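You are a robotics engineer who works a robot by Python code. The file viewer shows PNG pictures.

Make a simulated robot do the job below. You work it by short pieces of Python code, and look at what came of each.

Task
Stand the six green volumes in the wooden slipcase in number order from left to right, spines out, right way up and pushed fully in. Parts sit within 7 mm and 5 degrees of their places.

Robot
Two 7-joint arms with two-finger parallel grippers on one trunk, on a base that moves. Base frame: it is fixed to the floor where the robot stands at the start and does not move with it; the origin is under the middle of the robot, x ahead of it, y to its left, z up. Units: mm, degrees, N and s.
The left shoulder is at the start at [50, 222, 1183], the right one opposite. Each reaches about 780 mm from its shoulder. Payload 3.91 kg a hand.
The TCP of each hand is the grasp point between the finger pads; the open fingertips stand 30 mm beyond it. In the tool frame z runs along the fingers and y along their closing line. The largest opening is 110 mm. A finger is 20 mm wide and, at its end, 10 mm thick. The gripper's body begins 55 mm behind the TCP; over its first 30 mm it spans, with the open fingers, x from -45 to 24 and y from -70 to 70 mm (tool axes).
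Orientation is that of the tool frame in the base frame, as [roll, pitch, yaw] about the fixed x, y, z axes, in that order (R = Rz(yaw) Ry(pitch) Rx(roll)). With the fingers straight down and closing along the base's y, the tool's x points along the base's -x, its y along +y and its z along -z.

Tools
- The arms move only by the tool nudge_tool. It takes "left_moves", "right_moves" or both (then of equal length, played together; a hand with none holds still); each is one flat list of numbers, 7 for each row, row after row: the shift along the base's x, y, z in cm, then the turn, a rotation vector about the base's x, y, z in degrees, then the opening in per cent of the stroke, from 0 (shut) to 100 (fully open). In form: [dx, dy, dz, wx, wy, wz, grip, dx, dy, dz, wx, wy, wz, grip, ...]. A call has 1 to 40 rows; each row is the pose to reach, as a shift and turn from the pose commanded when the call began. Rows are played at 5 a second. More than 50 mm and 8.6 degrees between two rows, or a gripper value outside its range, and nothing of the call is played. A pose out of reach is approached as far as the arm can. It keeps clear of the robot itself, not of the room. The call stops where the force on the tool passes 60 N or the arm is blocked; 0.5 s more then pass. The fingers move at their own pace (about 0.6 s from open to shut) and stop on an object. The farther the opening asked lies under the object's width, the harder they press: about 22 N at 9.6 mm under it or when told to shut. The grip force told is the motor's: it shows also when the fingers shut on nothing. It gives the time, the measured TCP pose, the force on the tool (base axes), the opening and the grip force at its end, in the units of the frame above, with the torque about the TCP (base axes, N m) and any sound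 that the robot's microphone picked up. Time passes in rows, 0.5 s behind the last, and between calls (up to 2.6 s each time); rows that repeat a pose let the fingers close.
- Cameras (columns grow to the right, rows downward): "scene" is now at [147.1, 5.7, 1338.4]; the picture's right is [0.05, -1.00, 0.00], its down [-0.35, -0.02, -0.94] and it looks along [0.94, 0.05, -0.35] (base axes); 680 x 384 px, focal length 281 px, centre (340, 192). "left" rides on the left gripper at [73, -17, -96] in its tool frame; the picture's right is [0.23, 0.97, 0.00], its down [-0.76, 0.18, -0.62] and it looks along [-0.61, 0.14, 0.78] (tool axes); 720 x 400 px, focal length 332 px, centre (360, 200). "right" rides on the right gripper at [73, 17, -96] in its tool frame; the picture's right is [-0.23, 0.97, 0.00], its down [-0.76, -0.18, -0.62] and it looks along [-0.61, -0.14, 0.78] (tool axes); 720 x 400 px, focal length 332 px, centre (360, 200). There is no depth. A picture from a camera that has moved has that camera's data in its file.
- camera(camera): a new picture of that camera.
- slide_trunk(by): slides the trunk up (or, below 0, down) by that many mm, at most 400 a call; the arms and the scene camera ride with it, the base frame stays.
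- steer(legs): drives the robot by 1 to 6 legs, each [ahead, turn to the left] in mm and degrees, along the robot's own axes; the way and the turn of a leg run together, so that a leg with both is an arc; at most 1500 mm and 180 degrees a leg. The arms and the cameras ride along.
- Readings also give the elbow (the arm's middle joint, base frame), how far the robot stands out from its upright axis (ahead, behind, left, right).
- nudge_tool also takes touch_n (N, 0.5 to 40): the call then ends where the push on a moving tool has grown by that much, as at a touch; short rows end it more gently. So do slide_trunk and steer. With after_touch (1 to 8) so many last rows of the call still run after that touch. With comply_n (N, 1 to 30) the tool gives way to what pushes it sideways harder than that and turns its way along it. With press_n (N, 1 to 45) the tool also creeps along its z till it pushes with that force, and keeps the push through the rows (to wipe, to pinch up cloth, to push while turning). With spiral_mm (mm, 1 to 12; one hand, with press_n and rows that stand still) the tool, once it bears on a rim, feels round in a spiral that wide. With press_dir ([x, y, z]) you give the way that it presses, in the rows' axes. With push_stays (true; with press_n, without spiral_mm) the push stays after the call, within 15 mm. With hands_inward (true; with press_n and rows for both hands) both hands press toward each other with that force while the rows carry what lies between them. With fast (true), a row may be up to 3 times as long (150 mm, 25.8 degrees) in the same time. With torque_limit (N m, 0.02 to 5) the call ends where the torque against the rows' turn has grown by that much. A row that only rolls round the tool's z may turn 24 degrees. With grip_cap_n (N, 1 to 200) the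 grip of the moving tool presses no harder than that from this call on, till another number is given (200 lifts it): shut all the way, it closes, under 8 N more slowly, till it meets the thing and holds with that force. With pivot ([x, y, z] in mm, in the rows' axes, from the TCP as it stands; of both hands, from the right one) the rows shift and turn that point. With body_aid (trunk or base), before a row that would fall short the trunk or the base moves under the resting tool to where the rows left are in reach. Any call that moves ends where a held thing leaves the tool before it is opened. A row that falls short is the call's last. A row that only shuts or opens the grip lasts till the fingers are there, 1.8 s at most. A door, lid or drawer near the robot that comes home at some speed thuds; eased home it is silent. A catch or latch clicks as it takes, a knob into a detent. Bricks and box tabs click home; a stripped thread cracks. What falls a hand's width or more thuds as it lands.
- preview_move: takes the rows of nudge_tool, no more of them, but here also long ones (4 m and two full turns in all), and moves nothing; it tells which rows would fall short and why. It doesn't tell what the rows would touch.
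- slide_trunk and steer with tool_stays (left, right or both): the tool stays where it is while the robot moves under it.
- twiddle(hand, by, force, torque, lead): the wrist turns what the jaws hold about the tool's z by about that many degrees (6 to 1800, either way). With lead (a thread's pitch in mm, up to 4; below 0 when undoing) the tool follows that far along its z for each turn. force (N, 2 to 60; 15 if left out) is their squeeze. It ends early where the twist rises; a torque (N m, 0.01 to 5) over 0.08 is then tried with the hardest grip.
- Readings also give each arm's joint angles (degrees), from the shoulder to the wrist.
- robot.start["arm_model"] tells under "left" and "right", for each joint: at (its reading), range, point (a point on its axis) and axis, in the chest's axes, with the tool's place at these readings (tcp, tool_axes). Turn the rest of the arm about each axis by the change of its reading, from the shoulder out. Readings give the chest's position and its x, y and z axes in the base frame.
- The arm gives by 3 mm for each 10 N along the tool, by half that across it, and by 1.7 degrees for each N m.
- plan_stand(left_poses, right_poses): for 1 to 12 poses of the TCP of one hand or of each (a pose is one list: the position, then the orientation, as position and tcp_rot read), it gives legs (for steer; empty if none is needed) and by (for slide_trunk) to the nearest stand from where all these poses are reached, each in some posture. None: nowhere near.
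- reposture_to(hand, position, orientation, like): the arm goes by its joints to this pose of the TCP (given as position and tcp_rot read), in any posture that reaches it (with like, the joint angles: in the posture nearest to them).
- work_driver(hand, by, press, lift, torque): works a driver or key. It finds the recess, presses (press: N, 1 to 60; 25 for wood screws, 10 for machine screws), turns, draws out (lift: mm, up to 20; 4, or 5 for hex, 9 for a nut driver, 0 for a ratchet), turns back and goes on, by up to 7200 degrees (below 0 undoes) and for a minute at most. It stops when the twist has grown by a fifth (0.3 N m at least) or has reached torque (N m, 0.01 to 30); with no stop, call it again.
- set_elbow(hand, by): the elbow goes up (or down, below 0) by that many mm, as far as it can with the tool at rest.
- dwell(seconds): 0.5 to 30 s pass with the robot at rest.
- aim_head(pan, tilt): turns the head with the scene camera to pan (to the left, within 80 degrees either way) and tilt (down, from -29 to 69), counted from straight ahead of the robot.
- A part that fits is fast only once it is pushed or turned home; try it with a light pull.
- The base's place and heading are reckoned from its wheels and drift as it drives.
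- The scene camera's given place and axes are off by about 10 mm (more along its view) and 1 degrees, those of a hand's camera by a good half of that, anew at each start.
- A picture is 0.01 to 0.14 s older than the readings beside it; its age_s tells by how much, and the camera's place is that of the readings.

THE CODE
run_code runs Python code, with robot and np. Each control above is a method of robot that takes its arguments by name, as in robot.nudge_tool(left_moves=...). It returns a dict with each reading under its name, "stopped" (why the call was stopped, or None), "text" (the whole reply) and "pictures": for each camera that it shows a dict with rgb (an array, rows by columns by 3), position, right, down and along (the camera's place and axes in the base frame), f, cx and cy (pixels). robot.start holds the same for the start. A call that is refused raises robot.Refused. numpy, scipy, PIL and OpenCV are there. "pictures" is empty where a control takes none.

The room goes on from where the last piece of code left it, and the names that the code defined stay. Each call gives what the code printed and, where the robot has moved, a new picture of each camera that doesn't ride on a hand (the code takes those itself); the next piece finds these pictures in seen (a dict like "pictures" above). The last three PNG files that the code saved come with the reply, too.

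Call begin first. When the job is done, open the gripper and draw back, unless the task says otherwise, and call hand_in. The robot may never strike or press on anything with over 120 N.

Request:
begin()

```text
The code runs in /workdir/runs/start0.
time_s: 0.0
left_position: [354.2, 194.4, 1000.6]
left_tcp_rot: [-180.0, 0.0, 179.9]
left_wrist_force: [0.1, 0.5, 0.4]
left_torque: [0.0, -0.03, 0.03]
left_opening: 110.0
left_grasp_force: 0.0
left_joint angles: [76.4, 54.5, -73.0, 125.3, 87.0, -99.3, 69.4]
left_elbow: [235.7, 452.1, 1143.1]
right_position: [326.4, -98.5, 1000.4]
right_tcp_rot: [179.8, 0.0, 179.8]
right_wrist_force: [0.6, 0.0, 0.9]
right_torque: [0.0, -0.05, -0.03]
right_opening: 110.1
right_grasp_force: 0.0
right_joint angles: [70.9, 34.0, -68.5, 125.7, -97.1, 107.4, -92.3]
right_elbow: [291.5, -374.7, 1106.3]
trunk travel left (down, up): [-425.0, 57.0]
robot x, y, heading: [3.2, -2.9, 0.1]
stands out: [399.0, 293.0, 518.0, 440.0]
chest position: [-0.1, -0.3, 1183.2]
chest axes: [[1.0, 0.0, 0.0], [0.0, 1.0, 0.0], [0.0, 0.0, 1.0]]
head pan, tilt: [3.0, 20.4]
at 0 s; pictures: scene
```

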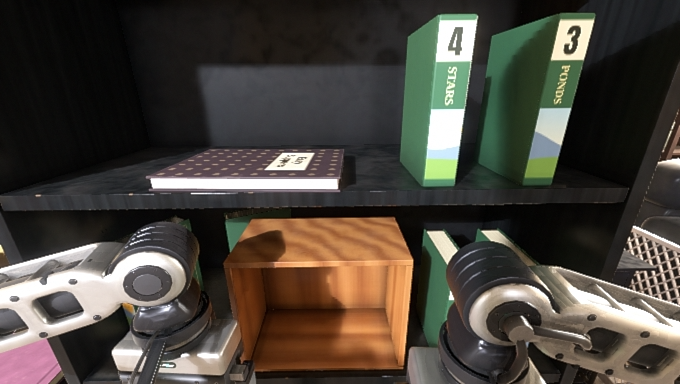

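```python
import json
from PIL import Image
s=robot.start
for k,v in s.items():
    if k!='pictures': print(k, v)
print(s['pictures'].keys())
def save(p,name,scale=1):
    im=Image.fromarray(p['rgb'])
    if scale!=1: im=im.resize((int(im.width*scale),int(im.height*scale)),Image.LANCZOS)
    im.save(name)
for c in ['scene','left','right']:
    r=robot.camera(camera=c)
    p=r['pictures'][c]
    print(c,{k:v for k,v in p.items() if k!='rgb'})
    save(p,c+'.png',2)
```

```text
stopped None
text time_s: 0.0
left_position: [354.2, 194.4, 1000.6]
left_tcp_rot: [-180.0, 0.0, 179.9]
left_wrist_force: [0.1, 0.5, 0.4]
left_torque: [0.0, -0.03, 0.03]
left_opening: 110.0
left_grasp_force: 0.0
left_joint angles: [76.4, 54.5, -73.0, 125.3, 87.0, -99.3, 69.4]
left_elbow: [235.7, 452.1, 1143.1]
right_position: [326.4, -98.5, 1000.4]
right_tcp_rot: [179.8, 0.0, 179.8]
right_wrist_force: [0.6, 0.0, 0.9]
right_torque: [0.0, -0.05, -0.03]
right_opening: 110.1
right_grasp_force: 0.0
right_joint angles: [70.9, 34.0, -68.5, 125.7, -97.1, 107.4, -92.3]
right_elbow: [291.5, -374.7, 1106.3]
trunk travel left (down, up): [-425.0, 57.0]
robot x, y, heading: [3.2, -2.9, 0.1]
stands out: [399.0, 293.0, 518.0, 440.0]
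chest position: [-0.1, -0.3, 1183.2]
chest axes: [[1.0, 0.0, 0.0], [0.0, 1.0, 0.0], [0.0, 0.0, 1.0]]
head pan, tilt: [3.0, 20.4]
time_s 0.0
left_position [354.2, 194.4, 1000.6]
left_tcp_rot [-180.0, 0.0, 179.9]
left_wrist_force [0.1, 0.5, 0.4]
left_torque [0.0, -0.03, 0.03]
left_opening 110.0
left_grasp_force 0.0
left_joint angles [76.4, 54.5, -73.0, 125.3, 87.0, -99.3, 69.4]
left_elbow [235.7, 452.1, 1143.1]
right_position [326.4, -98.5, 1000.4]
right_tcp_rot [179.8, 0.0, 179.8]
right_wrist_force [0.6, 0.0, 0.9]
right_torque [0.0, -0.05, -0.03]
right_opening 110.1
right_grasp_force 0.0
right_joint angles [70.9, 34.0, -68.5, 125.7, -97.1, 107.4, -92.3]
right_elbow [291.5, -374.7, 1106.3]
trunk travel left (down, up) [-425.0, 57.0]
robot x, y, heading [3.2, -2.9, 0.1]
stands out [399.0, 293.0, 518.0, 440.0]
chest position [-0.1, -0.3, 1183.2]
chest axes [[1.0, 0.0, 0.0], [0.0, 1.0, 0.0], [0.0, 0.0, 1.0]]
head pan, tilt [3.0, 20.4]
arm_model {'left': {'at': [76.4, 54.51, -72.97, 125.25, 86.95, -99.29, 69.36], 'range': [[-66.0, 170.0], [-23.0, 147.0], [-147.0, 147.0], [2.0, 144.0], [-164.0, 164.0], [-115.0, 115.0], [-172.0, 172.0]], 'point': [[50.0, 157.8, 0.0], [50.0, 222.2, 0.0], [100.4, 294.9, -12.2], [234.4, 453.4, -38.6], [285.3, 375.2, -24.7], [353.5, 194.4, 7.0], [353.5, 194.4, -48.0]], 'axis': [[0.0, -1.0, 0.0], [0.2351, 0.0, 0.972], [-0.5643, -0.8142, 0.1365], [0.007, -0.1701, -0.9854], [-0.3485, 0.9232, -0.1618], [-0.9356, -0.3531, 0.0003], [0.0001, 0.0005, 1.0]], 'slides': [False, False, False, False, False, False, False], 'tcp': [353.5, 194.3, -183.0], 'tool_axes': [[-1.0, -0.0006, 0.0001], [-0.0006, 1.0, -0.0005], [-0.0001, -0.0005, -1.0]]}, 'right': {'at': [70.94, 33.96, -68.53, 125.66, -97.1, 107.45, -92.32], 'range': [[-66.0, 170.0], [-23.0, 147.0], [-147.0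, 147.0], [2.0, 144.0], [-164.0, 164.0], [-115.0, 115.0], [-172.0, 172.0]], 'point': [[50.0, -157.8, 0.0], [50.0, -222.2, 0.0], [120.0, -272.1, -24.2], [295.5, -373.1, -77.1], [319.0, -285.3, -51.7], [326.7, -98.7, 7.3], [326.8, -98.7, -47.7]], 'axis': [[0.0, -1.0, 0.0], [-0.3266, 0.0, -0.9452], [0.7839, -0.5587, -0.2708], [0.1106, -0.3036, 0.9464], [0.0395, 0.9528, 0.3011], [-0.9991, 0.0415, -0.0005], [0.0005, 0.0012, -1.0]], 'slides': [False, False, False, False, False, False, False], 'tcp': [326.8, -98.5, -182.7], 'tool_axes': [[-1.0, 0.001, -0.0005], [0.001, 1.0, 0.0012], [0.0005, 0.0012, -1.0]]}}
dict_keys(['scene', 'right', 'left'])
scene {'position': array([ 147.1,    5.7, 1338.4]), 'right': array([ 0.0527, -0.9986,  0.    ]), 'down': array([-0.3475, -0.0183, -0.9375]), 'along': array([ 0.9362,  0.0494, -0.348 ]), 'f': 281.4, 'cx': 340.0, 'cy': 192.0, 'age_s': 0.032}
left {'position': array([ 280.9,  176.7, 1096.7]), 'right': array([-0.2283,  0.9736, -0.002 ]), 'down': array([0.7612, 0.1798, 0.623 ]), 'along': array([ 0.607 ,  0.1406, -0.7822]), 'f': 332.4, 'cx': 360.0, 'cy': 200.0, 'age_s': 0.025}
right {'position': array([ 252.7,  -80.7, 1096.2]), 'right': array([2.280e-01, 9.736e-01, 2.000e-04]), 'down': array([ 0.7611, -0.1784,  0.6236]), 'along': array([ 0.6073, -0.142 , -0.7817]), 'f': 332.4, 'cx': 360.0, 'cy': 200.0, 'age_s': 0.046}
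at 0 s; pictures: scene.png, left.png, right.png
```

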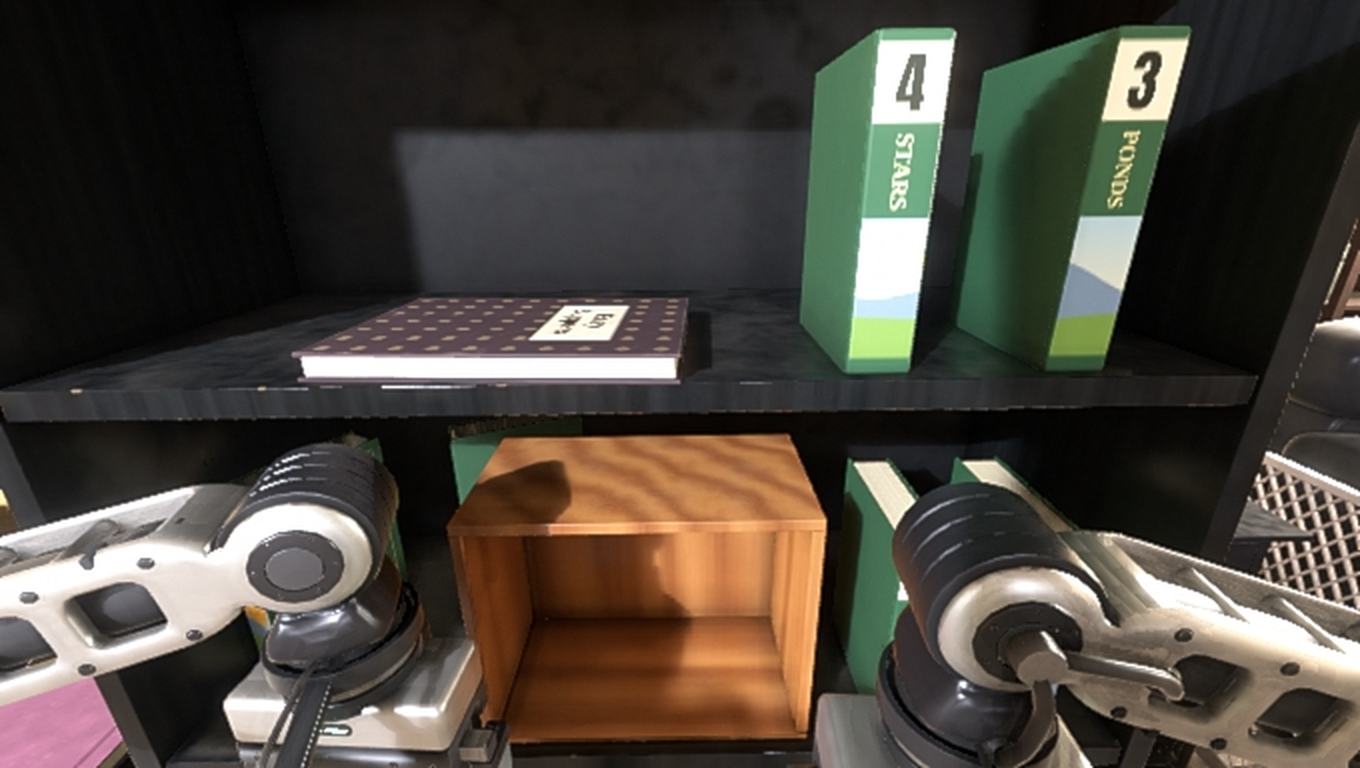

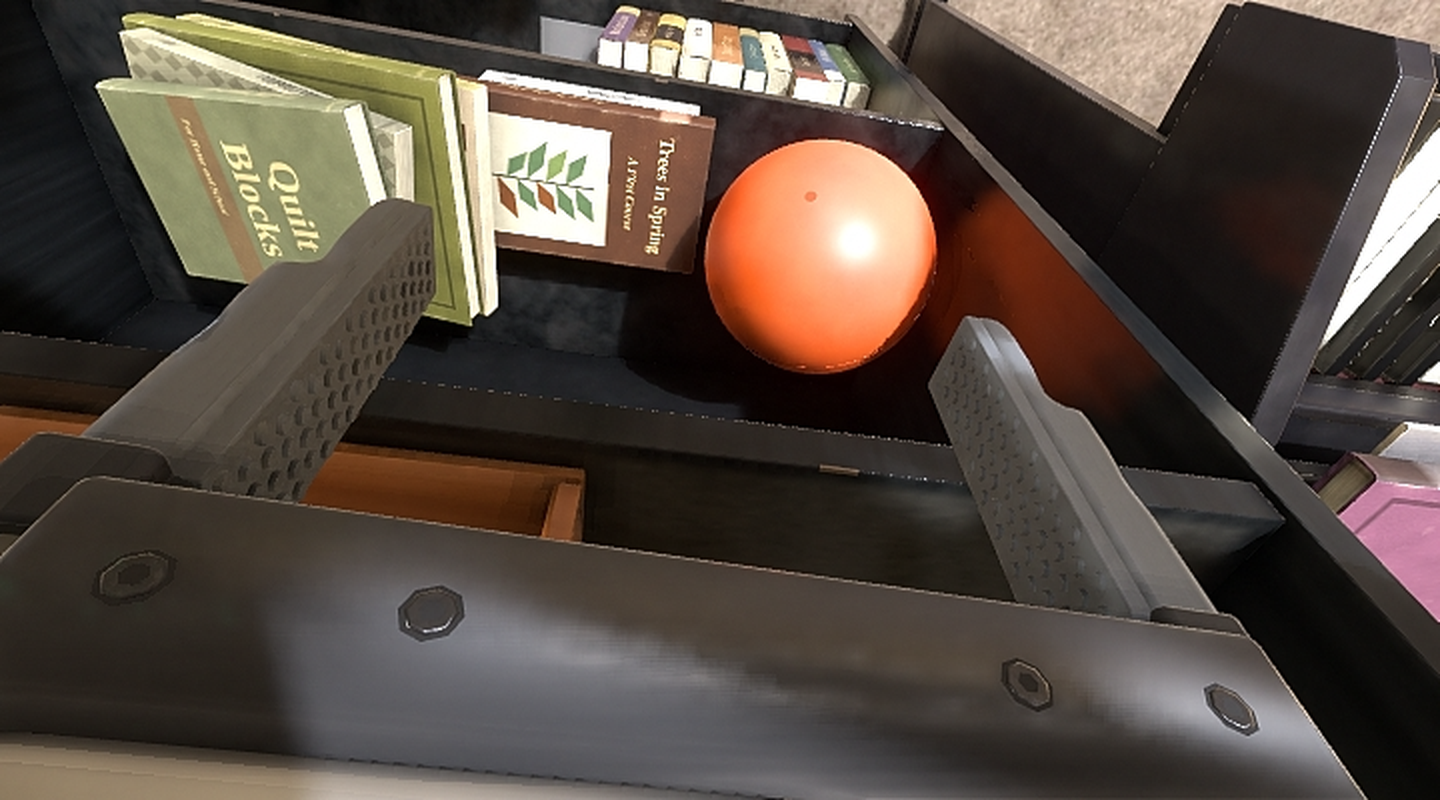

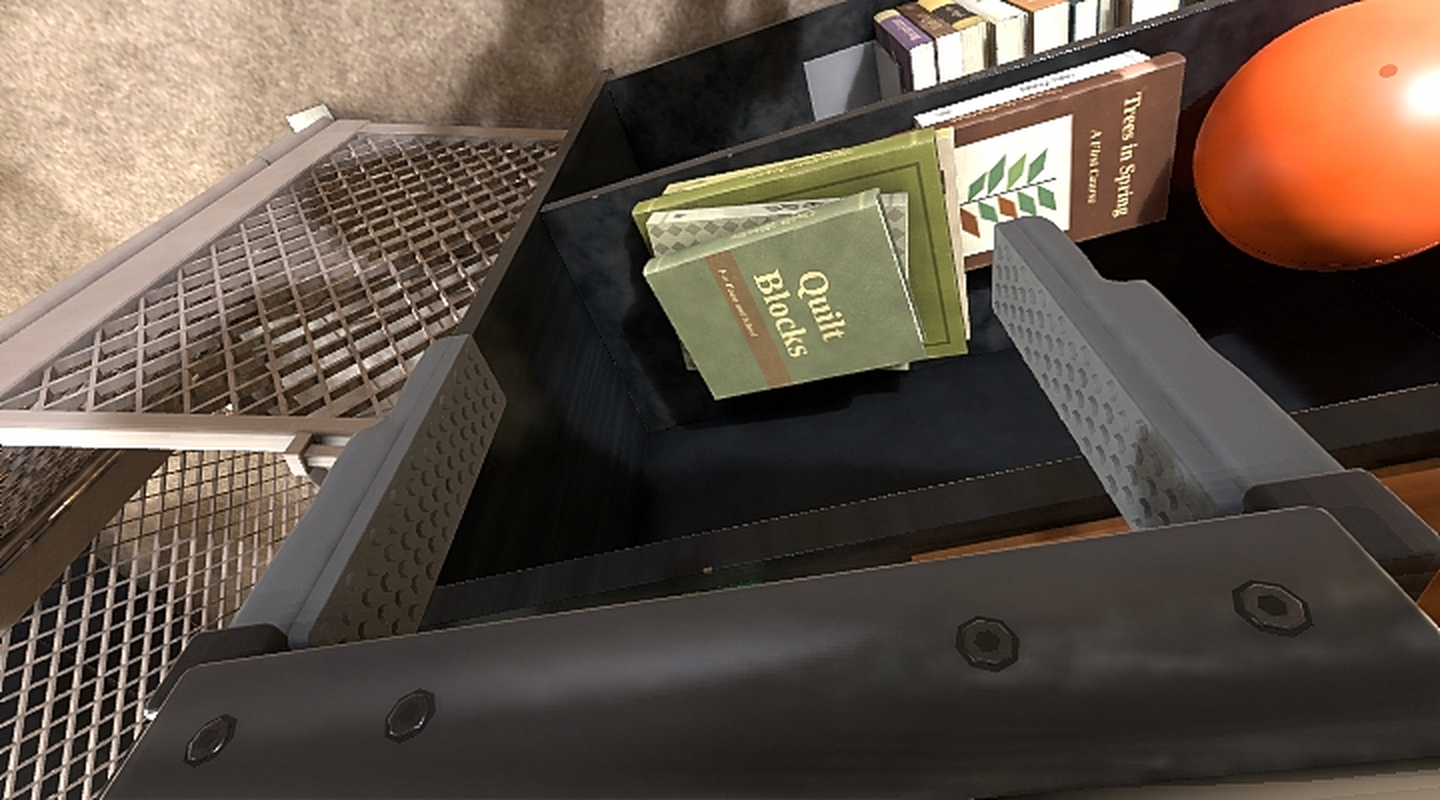

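```python
from scipy.spatial.transform import Rotation as Rot
import cv2
def ray(p,u,v):
    d=np.array(p['along'])+np.array(p['right'])*(u-p['cx'])/p['f']+np.array(p['down'])*(v-p['cy'])/p['f']
    return np.array(p['position'],float), d/np.linalg.norm(d)
def hit(p,u,v,ax,val):
    o,d=ray(p,u,v); t=(val-o[ax])/d[ax]; return o+t*d
def proj(p,X):
    d=np.array(X,float)-p['position']; z=d@p['along']
    return np.array([p['cx']+p['f']*(d@p['right'])/z, p['cy']+p['f']*(d@p['down'])/z])
def tri(obs):
    A=np.zeros((3,3));b=np.zeros(3)
    for p,u,v in obs:
        o,d=ray(p,u,v);M=np.eye(3)-np.outer(d,d);A+=M;b+=M@o
    X=np.linalg.solve(A,b)
    return X,[np.round(proj(p,X)-[u,v],1) for p,u,v in obs]
def cam(c): return robot.camera(camera=c)['pictures'][c]
ims=[]
for pan,tilt in [(75,40),(-75,40),(0,60),(0,-15)]:
    r=robot.aim_head(pan=pan,tilt=tilt)
    ims.append(cam('scene')['rgb'])
Image.fromarray(np.vstack([np.hstack(ims[:2]),np.hstack(ims[2:])])).save('around.png')
r=robot.aim_head(pan=0,tilt=25)
print(r['text'])
```

```text
time_s: 9.8
left_position: [354.2, 194.4, 1000.6]
left_tcp_rot: [-180.0, 0.0, 179.9]
left_wrist_force: [-0.5, 0.3, 0.1]
left_torque: [0.0, 0.03, 0.01]
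left_opening: 110.0
left_grasp_force: 0.1
left_joint angles: [76.4, 54.5, -73.0, 125.3, 87.0, -99.3, 69.4]
left_elbow: [235.7, 452.1, 1143.1]
right_position: [326.4, -98.5, 1000.4]
right_tcp_rot: [179.8, 0.0, 179.8]
right_wrist_force: [-0.1, 0.1, -0.2]
right_torque: [-0.01, 0.0, -0.02]
right_opening: 110.1
right_grasp_force: 0.0
right_joint angles: [70.9, 34.0, -68.5, 125.7, -97.1, 107.4, -92.3]
right_elbow: [291.5, -374.7, 1106.3]
trunk travel left (down, up): [-425.0, 57.0]
robot x, y, heading: [3.2, -2.9, 0.1]
stands out: [399.0, 293.0, 518.0, 440.0]
chest position: [-0.1, -0.3, 1183.2]
chest axes: [[1.0, 0.0, 0.0], [0.0, 1.0, 0.0], [0.0, 0.0, 1.0]]
head pan, tilt: [-0.1, 25.0]
at 10 s; pictures: scene, around.png
```

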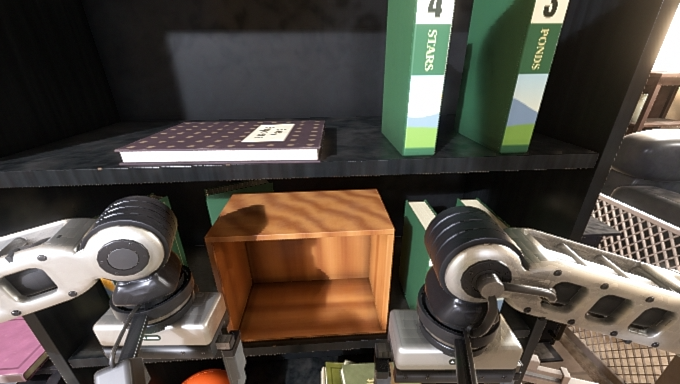

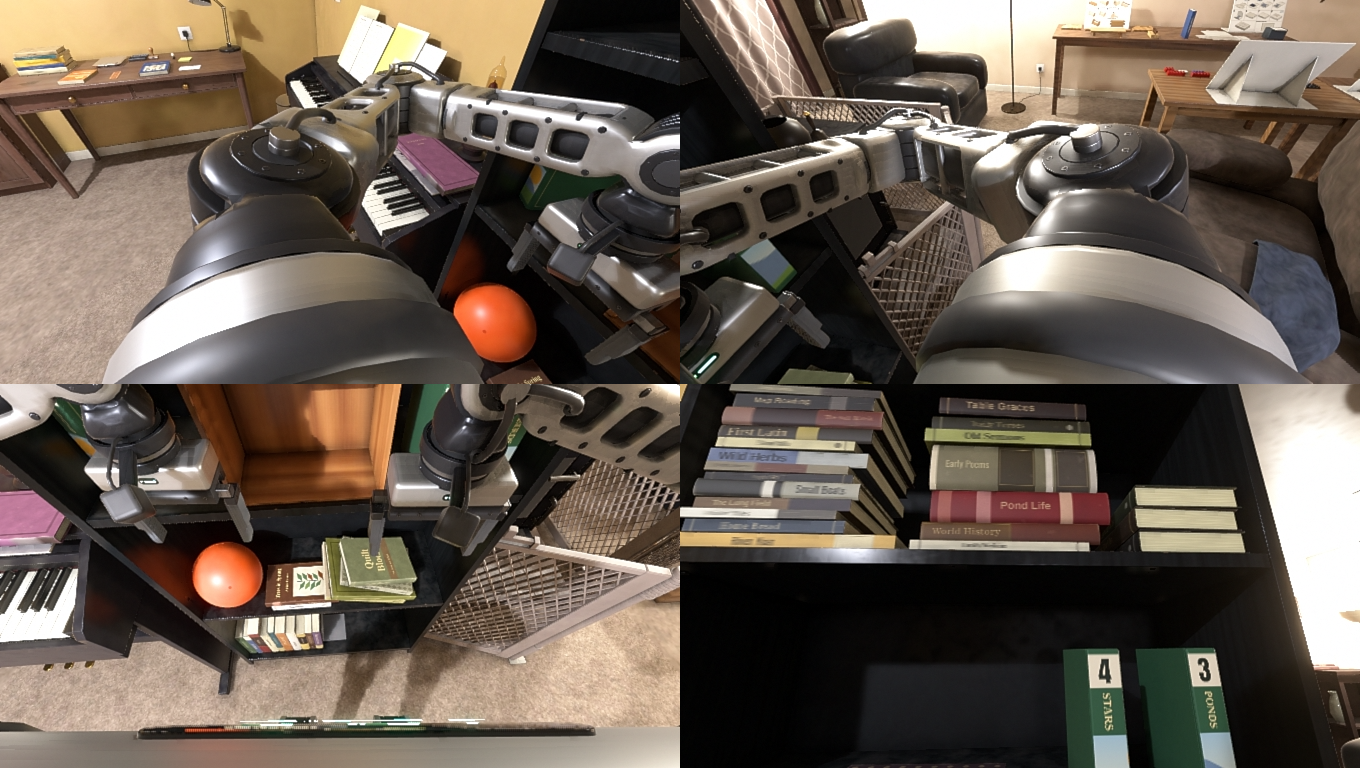

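```python
P={}
r=robot.aim_head(pan=0,tilt=10)
P['a0']=cam('scene')
r=robot.slide_trunk(by=-130); print(r['stopped'])
P['a1']=cam('scene')
r=robot.slide_trunk(by=-130); print(r['text'])
P['a2']=cam('scene')
for k in ['a0','a1','a2']:
    save(P[k],k+'.png',2); print(P[k]['position'],P[k]['along'])
```

```text
None
time_s: 15.3
left_position: [352.6, 194.4, 741.5]
left_tcp_rot: [-180.0, 0.0, 179.9]
left_wrist_force: [-0.7, 0.5, 0.6]
left_torque: [-0.02, 0.0, -0.01]
left_opening: 110.0
left_grasp_force: 0.0
left_joint angles: [77.0, 54.6, -73.3, 125.3, 87.4, -99.3, 69.4]
left_elbow: [235.0, 454.9, 886.9]
right_position: [327.0, -98.7, 740.7]
right_tcp_rot: [179.8, 0.1, 179.8]
right_wrist_force: [-0.9, -0.1, -0.5]
right_torque: [0.03, 0.0, 0.01]
right_opening: 110.1
right_grasp_force: 0.0
right_joint angles: [71.3, 34.0, -68.5, 125.7, -96.7, 107.5, -92.2]
right_elbow: [298.3, -372.7, 847.0]
trunk travel left (down, up): [-165.0, 317.0]
robot x, y, heading: [3.2, -2.9, 0.1]
stands out: [398.0, 293.0, 518.0, 440.0]
chest position: [-0.4, 1.6, 921.9]
chest axes: [[1.0, 0.0, 0.0], [0.0, 1.0, 0.0], [0.0, 0.0, 1.0]]
head pan, tilt: [-0.1, 9.9]
[ 1.4780e+02 -1.0000e-01  1.3581e+03] [ 0.9851 -0.0012 -0.1722]
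[ 1.4780e+02 -1.0000e-01  1.2277e+03] [ 0.9851 -0.0013 -0.172 ]
[ 1.4780e+02 -1.0000e-01  1.0972e+03] [ 0.9851 -0.0012 -0.172 ]
at 15 s; pictures: scene, a0.png, a1.png, a2.png
```

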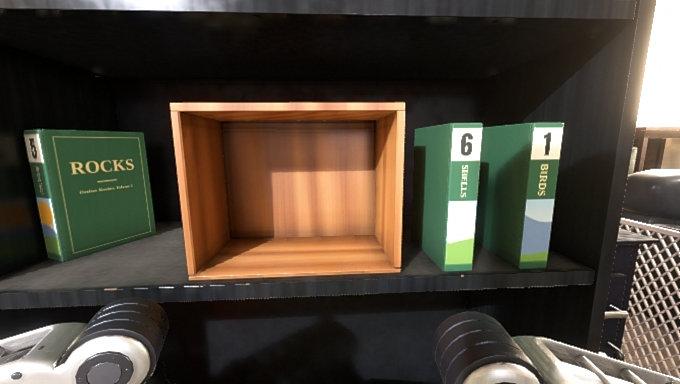

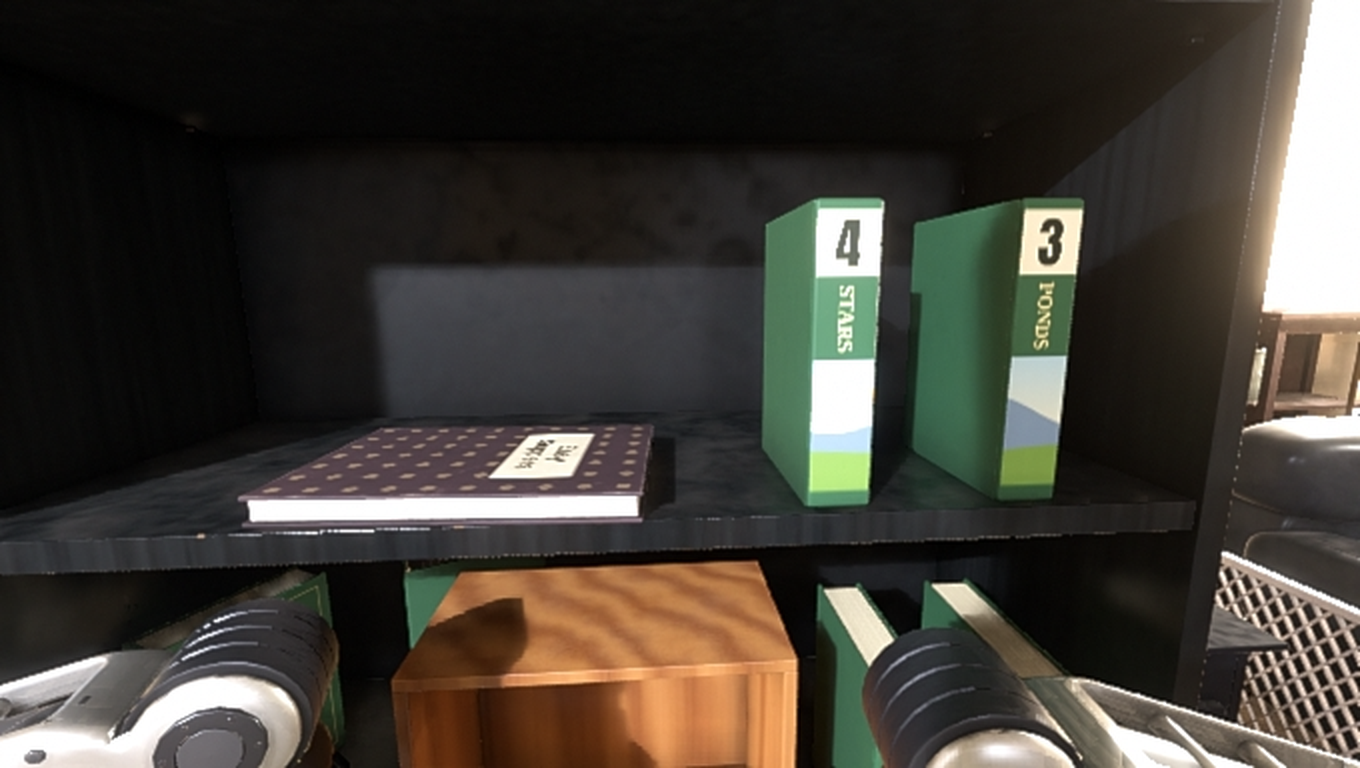

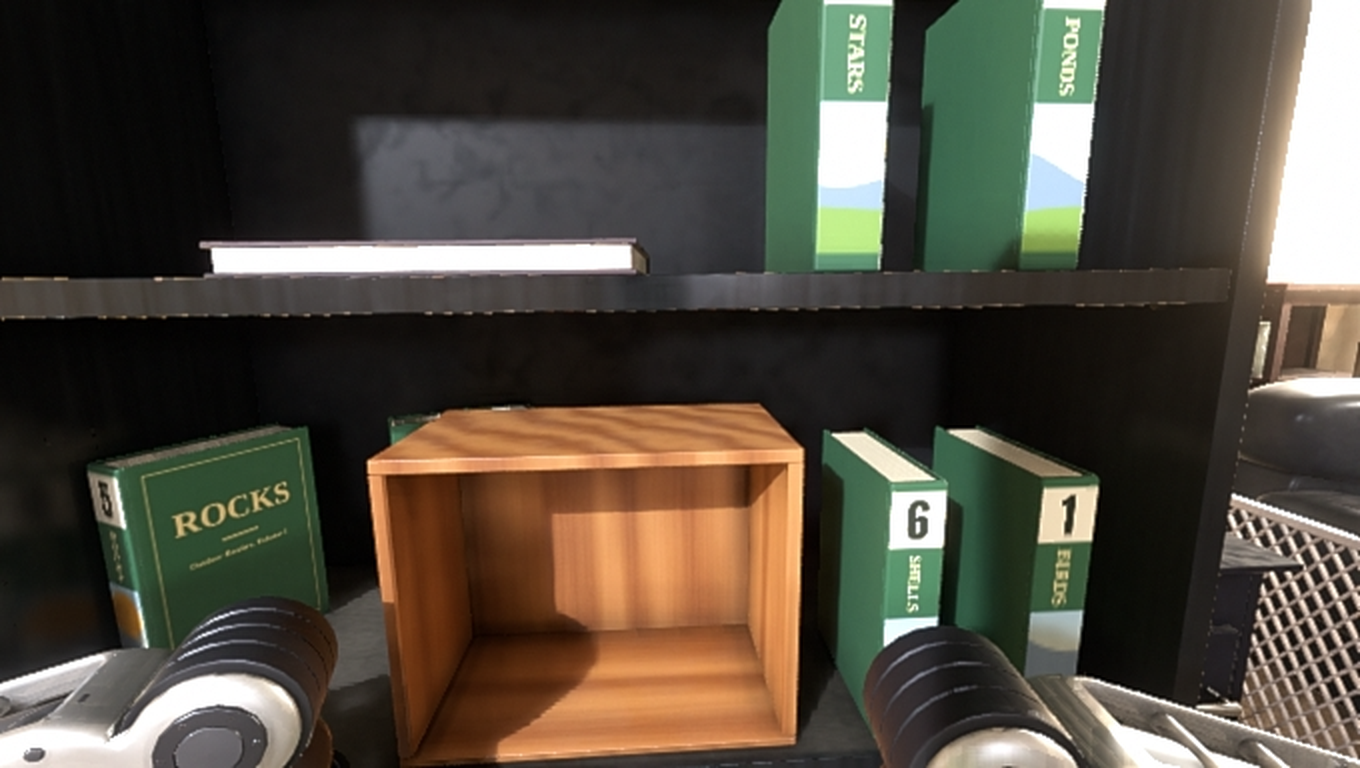

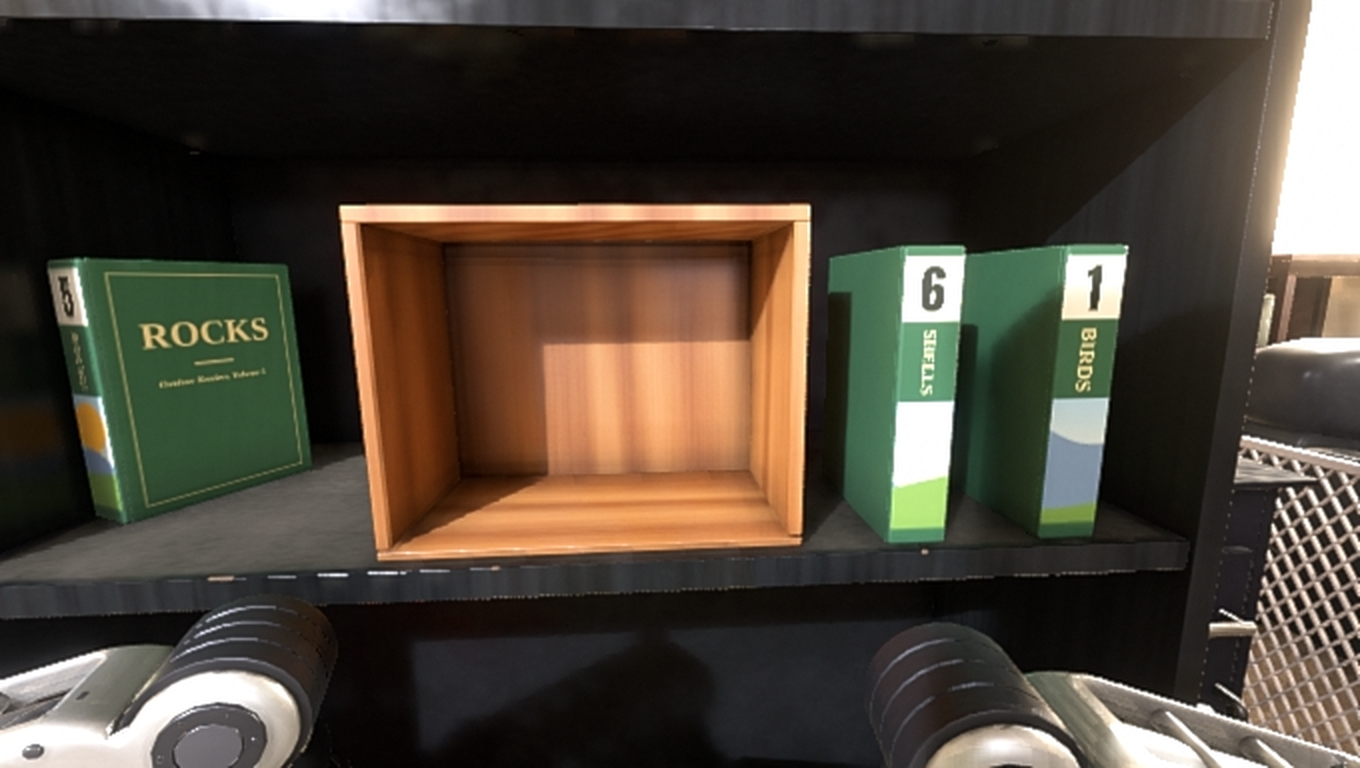

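```python
np.set_printoptions(precision=1,suppress=True,linewidth=160)
def T(name,sc=2,**kw):
    X,e=tri([(P[k],v[0]/sc,v[1]/sc) for k,v in kw.items()]); print(name,X,[list(x) for x in np.array(e).tolist()]); return X
T('caseTL',a0=(392,680),a1=(368,460),a2=(340,206))
T('caseTR',a0=(797,658),a1=(803,449),a2=(810,204))
T('caseBR',a1=(795,745),a2=(803,545))
T('case top backL',a0=(459,573),a1=(444,411))
T('case top backR',a0=(757,561),a1=(761,403))
T('in backBL',a1=(473,635),a2=(461,476))
T('in backBR',a1=(747,625),a2=(750,471))
T('b6 TL',a1=(890,482),a2=(904,246))
T('b6 TR',a1=(947,481),a2=(965,246))
T('b6 back TL',a0=(818,587),a1=(823,431),a2=(829,258))
T('b1 TL',a1=(1041,478),a2=(1068,245))
T('b1 TR',a1=(1099,476),a2=(1129,245))
T('b5 spine TL',a1=(87,464),a2=(48,261))
T('b5 spine TR',a1=(116,468),a2=(80,259))
T('b5 back TR',a0=(326,573),a1=(307,427),a2=(288,265))
T('b2 TL',a0=(405,568),a1=(390,420))
T('b4 BL',a0=(808,505),a1=(815,270))
T('b4 BR',a0=(868,503),a1=(881,269))
T('b3 BL',a0=(998,499),a1=(1021,269))
T('b3 BR',a0=(1052,498),a1=(1077,268))
T('shelf up R top',a0=(1195,500),a1=(1231,268))
T('shelf up R bot',a0=(1192,527),a1=(1228,301),a2=(1268,37))
def crop(p,box,name,s=4,gain=1):
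    a=np.clip(p['rgb'].astype(float)*gain,0,255).astype(np.uint8)
    im=Image.fromarray(a).crop(box); im.resize((im.width*s,im.height*s),Image.BICUBIC).save(name)
crop(P['a0'],(130,250,330,370),'c1.png',6,2)
crop(P['a1'],(130,170,330,290),'c2.png',6,2)
```

```text
caseTL [ 435.7  165.4 1136. ] [[-1.1, 0.1], [-0.0, 0.4], [1.3, -0.2]]
caseTR [ 450.8  -69.1 1138.6] [[-1.1, 0.2], [-0.0, -0.6], [1.2, 0.3]]
caseBR [448.4 -70.7 951.4] [[-0.0, -0.0], [0.0, 0.0]]
case top backL [ 556.9  173.7 1136. ] [[-0.7, 0.1], [0.8, -0.1]]
case top backR [ 570.9  -62.8 1139. ] [[-0.0, 0.0], [-0.0, 0.0]]
in backBL [549.1 162.2 957.7] [[-0.2, 0.0], [0.2, -0.0]]
in backBR [564.5 -54.9 956.2] [[-0.1, -0.0], [0.1, 0.0]]
b6 TL [ 453.1 -119.3 1117.9] [[-0.4, -0.0], [0.5, -0.0]]
b6 TR [ 454.5 -152.3 1118. ] [[-0.5, -0.1], [0.5, -0.0]]
b6 back TL [ 569.4 -111.1 1117.2] [[-1.0, -0.1], [0.1, -0.0], [1.0, -0.0]]
b1 TL [ 457.3 -208.3 1118.7] [[0.0, 0.0], [-0.0, 0.0]]
b1 TR [ 460.2 -243.5 1118.9] [[-0.2, -0.0], [0.2, -0.0]]
b5 spine TL [ 503.7  389.4 1112.2] [[-0.2, 0.0], [0.2, 0.0]]
b5 spine TR [ 493.4  359.5 1113. ] [[0.3, -0.1], [-0.4, -0.0]]
b5 back TR [ 599.1  306.3 1113.2] [[-0.6, 0.2], [0.3, -0.1], [0.3, 0.0]]
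b2 TL [ 595.7  235.4 1119.8] [[-0.4, 0.1], [0.4, -0.0]]
b4 BL [ 449.6  -72.2 1235.9] [[-0.6, -0.0], [0.7, -0.0]]
b4 BR [ 451.1 -107.  1236.4] [[-0.3, -0.0], [0.3, -0.0]]
b3 BL [ 456.7 -184.2 1236.6] [[-0.1, -0.0], [0.1, 0.0]]
b3 BR [ 457.  -215.1 1237.1] [[-0.6, -0.1], [0.6, -0.0]]
shelf up R top [ 454.1 -295.3 1237. ] [[-0.6, -0.1], [0.6, -0.0]]
shelf up R bot [ 455.1 -296.6 1220. ] [[-1.0, 0.0], [-0.3, -0.4], [1.6, -0.1]]
at 15 s; pictures: c1.png, c2.png
```

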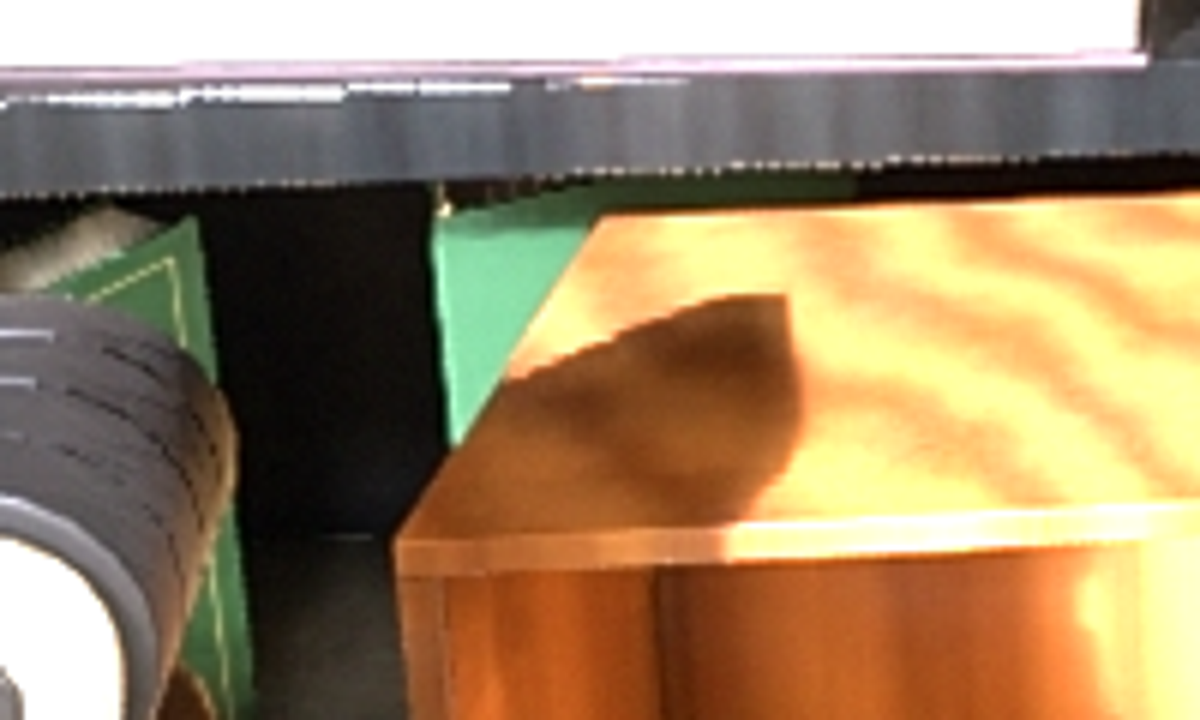

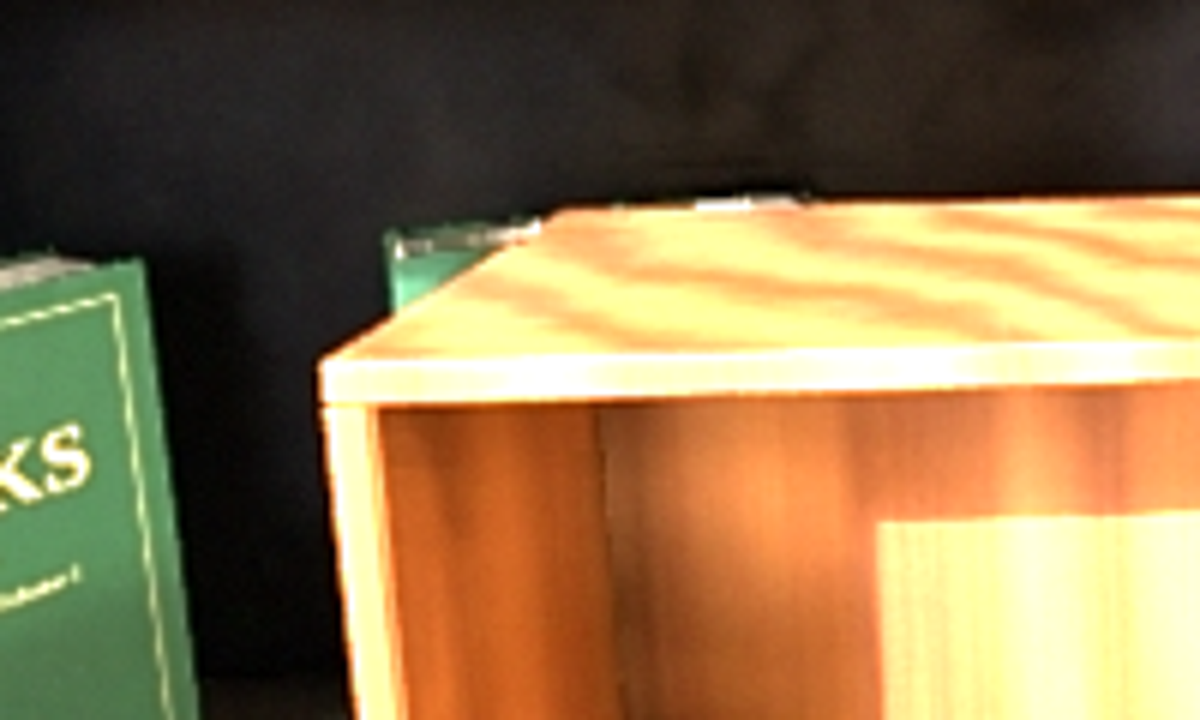

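```python
S={}
def upd(r):
    global S
    if 'left_position' in r: S=r
    return r
def state(): return upd(robot.dwell(seconds=0.5))
def pose(h): return np.array(S[h+'_position'],float), Rot.from_euler('xyz',S[h+'_tcp_rot'],degrees=True)
def rows_to(h,wps,grip,step=25,astep=6,start=None):
    p0,R0=start if start else pose(h)
    rows=[];pp,RR=p0,R0
    for w in wps:
        p1=np.array(w[0],float) if w[0] is not None else pp
        R1=w[1] if w[1] is not None else RR
        rv=(R1*RR.inv()).as_rotvec()
        n=int(max(1,np.ceil(np.linalg.norm(p1-pp)/step),np.ceil(np.degrees(np.linalg.norm(rv))/astep)))
        for i in range(1,n+1):
            p=pp+(p1-pp)*i/n; R=Rot.from_rotvec(rv*i/n)*RR
            rows.append(list((p-p0)/10)+list(np.degrees((R*R0.inv()).as_rotvec()))+[grip])
        pp,RR=p1,R1
    return rows
def flat(rows): return [float(x) for r in rows for x in r]
def brief(h):
    print(h,'pos',S[h+'_position'],'rot',S[h+'_tcp_rot'],'F',S[h+'_wrist_force'],'T',S[h+'_torque'],'open',S[h+'_opening'],'gf',S[h+'_grasp_force'],'\n   q',S[h+'_joint angles'],'elb',S[h+'_elbow'],'chest',S['chest position'],'stopped',S.get('stopped'))
def preview(h,wps,grip=100,**kw):
    r=robot.preview_move(**{h+'_moves':flat(rows_to(h,wps,grip,**kw))}); print(r['text']); return r
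def go(h,wps,grip,step=25,astep=6,quiet=False,**kw):
    rows=rows_to(h,wps,grip,step,astep)
    assert len(rows)<=40,len(rows)
    r=upd(robot.nudge_tool(**{h+'_moves':flat(rows)},**kw))
    if not quiet: brief(h)
    extra=[l for l in r['text'].split('\n') if not any(l.startswith(k) for k in ['time_s','left_','right_','trunk travel','robot x','stands out','chest','head pan'])]
    if extra: print('  >>',extra)
    return r
AM=robot.start['arm_model']
def fk(h,q):
    m=AM[h]; R=np.eye(3); t=np.zeros(3); pts=[]
    for i in range(7):
        a=np.array(m['axis'][i]);a=a/np.linalg.norm(a);p=np.array(m['point'][i])
        pts.append(R@p+t)
        Ri=Rot.from_rotvec(a*np.radians(q[i]-m['at'][i])).as_matrix()
        t=t+R@(p-Ri@p); R=R@Ri
    return R@np.array(m['tcp'])+t, R@np.array(m['tool_axes']).T, np.array(pts)
r=upd(robot.slide_trunk(by=200))
brief('right')
print(fk('right',S['right_joint angles']))
p,R=pose('right')
preview('right',[([250,-330,950],Rot.from_euler('z',-60,degrees=True)*R),([120,-480,900],Rot.from_euler('z',-150,degrees=True)*R)],step=40,astep=8)
preview('right',[([250,-330,950],Rot.from_euler('z',60,degrees=True)*R),([120,-480,900],Rot.from_euler('z',170,degrees=True)*R)],step=40,astep=8)
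```

```text
right pos [326.5, -98.7, 938.9] rot [179.8, 0.0, 179.8] F [-0.7, 0.5, -0.7] T [0.02, -0.04, -0.01] open 110.1 gf 0.1 
   q [71.1, 34.0, -68.5, 125.7, -96.9, 107.5, -92.3] elb [294.2, -373.5, 1045.2] chest [0.8, -0.8, 1121.9] stopped None
(array([ 326.7,  -98.8, -181.8]), array([[-1.,  0.,  0.],
       [ 0.,  1.,  0.],
       [-0.,  0., -1.]]), array([[  50. , -157.8,    0. ],
       [  50. , -222.2,    0. ],
       [ 120. , -272.2,  -24. ],
       [ 295.6, -373.3,  -76.4],
       [ 319. , -285.5,  -50.9],
       [ 326.6,  -98.9,    8.2],
       [ 326.7,  -98.9,  -46.8]]))
every row is in reach
right hand would fall short: row 7, 8, 9, 10, 11, 12, 13, 14, 15, 16, 17, 18, 19, 20, 21, 22 (row 7: joint 4, 7 at its end (1 is at the shoulder); short by 13.0 mm and 3.0 degrees; another posture of the arm reaches the last pose; with body_aid the robot looks for a place from which the rows are in reach)
at 19 s; pictures: scene
```

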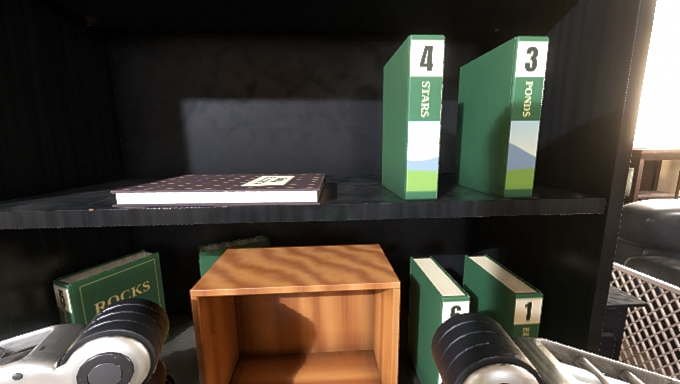

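```python
p,R=pose('right'); Rdown=R
go('right',[([250,-330,920],Rot.from_euler('z',-60,degrees=True)*R),([120,-480,880],Rot.from_euler('z',-180,degrees=True)*R)],100,step=30,astep=7)
P['back1']=cam('right'); 
Image.fromarray(P['back1']['rgb'][::-1,::-1]).resize((1440,800)).save('b.png'); print({k:v for k,v in P['back1'].items() if k!='rgb'})
```

```text
right pos [119.9, -479.8, 881.0] rot [-179.8, -0.2, -0.4] F [0.0, 0.2, -1.1] T [0.02, -0.02, 0.01] open 110.1 gf 0.1 
   q [64.6, 136.2, -94.6, 132.6, -91.2, 61.0, -3.7] elb [-132.2, -445.0, 1207.5] chest [-0.0, -0.4, 1124.9] stopped None
  >> ["right joints allow a turn about the tool's z of: [170.0, -160.0]"]
{'position': array([ 190.6, -497.1,  976. ]), 'right': array([-0.2, -1. , -0. ]), 'down': array([-0.8,  0.2,  0.6]), 'along': array([-0.6,  0.1, -0.8]), 'f': 332.4, 'cx': 360.0, 'cy': 200.0, 'age_s': 0.052}
at 24 s; pictures: scene, b.png
```

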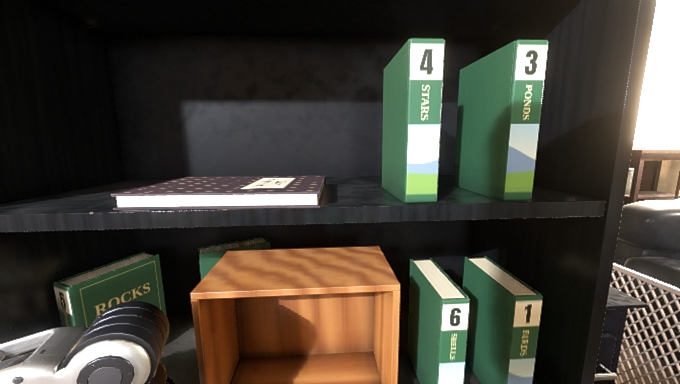

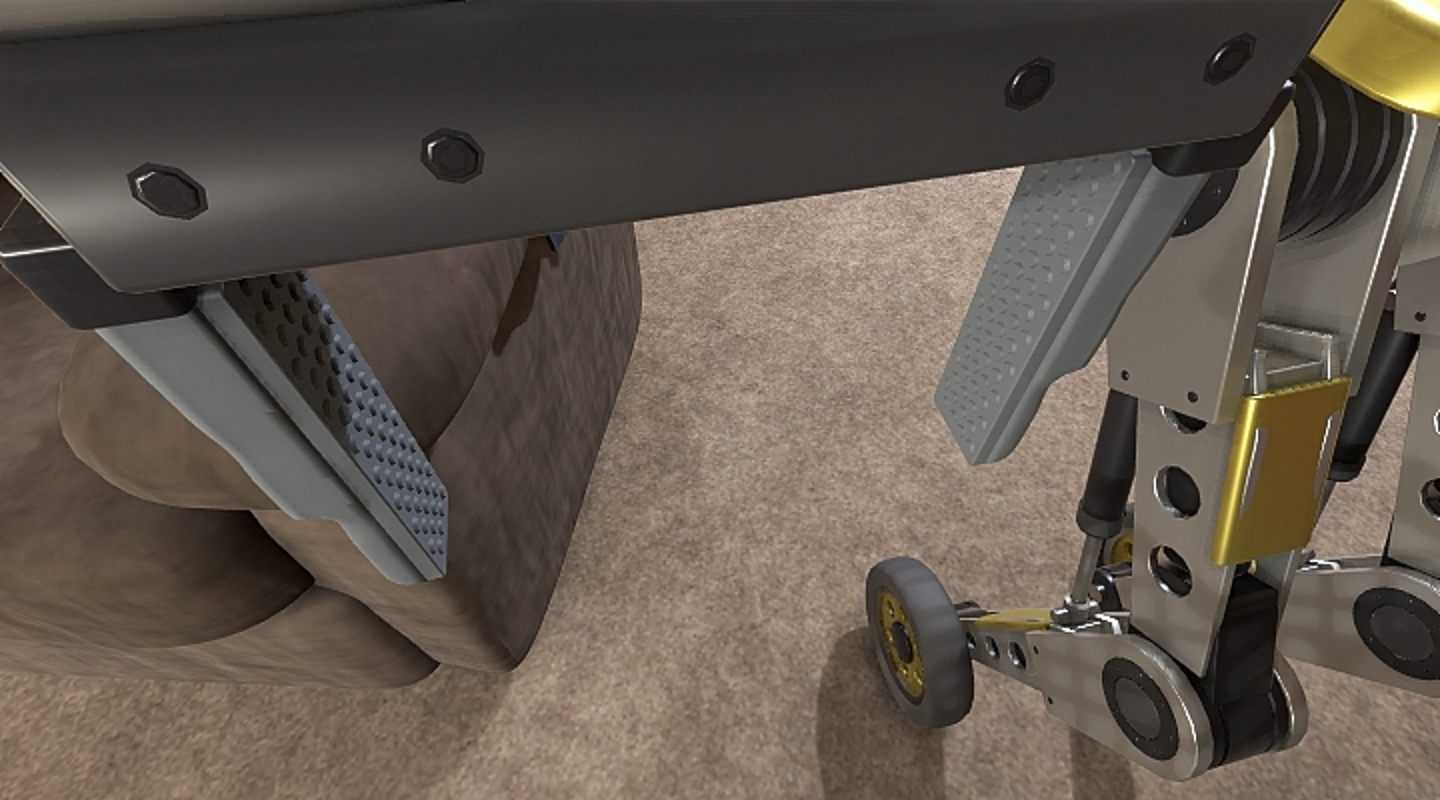

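```python
for u,v in [(515,670),(640,335),(0,690),(940,725),(800,210),(1000,175)]:
    print((u,v),hit(P['back1'],720-u/2,400-v/2,2,0))
for u,v in [(445,580),(632,225)]:
    print((u,v),hit(P['back1'],720-u/2,400-v/2,2,400))
print(S['stands out'])
```

```text
(515, 670) [-151.1 -709.    -0. ]
(640, 335) [-758.2 -432.2    0. ]
(0, 690) [ -288.6 -1403.1    -0. ]
(940, 725) [  54.5 -154.3   -0. ]
(800, 210) [-1083.    11.     0.]
(1000, 175) [-1107.9   555.5     0. ]
(445, 580) [-105.9 -680.2  400. ]
(632, 225) [-581.2 -435.8  400. ]
[398.0, 293.0, 518.0, 550.0]
at 24 s; pictures: none, as the robot has not moved
```

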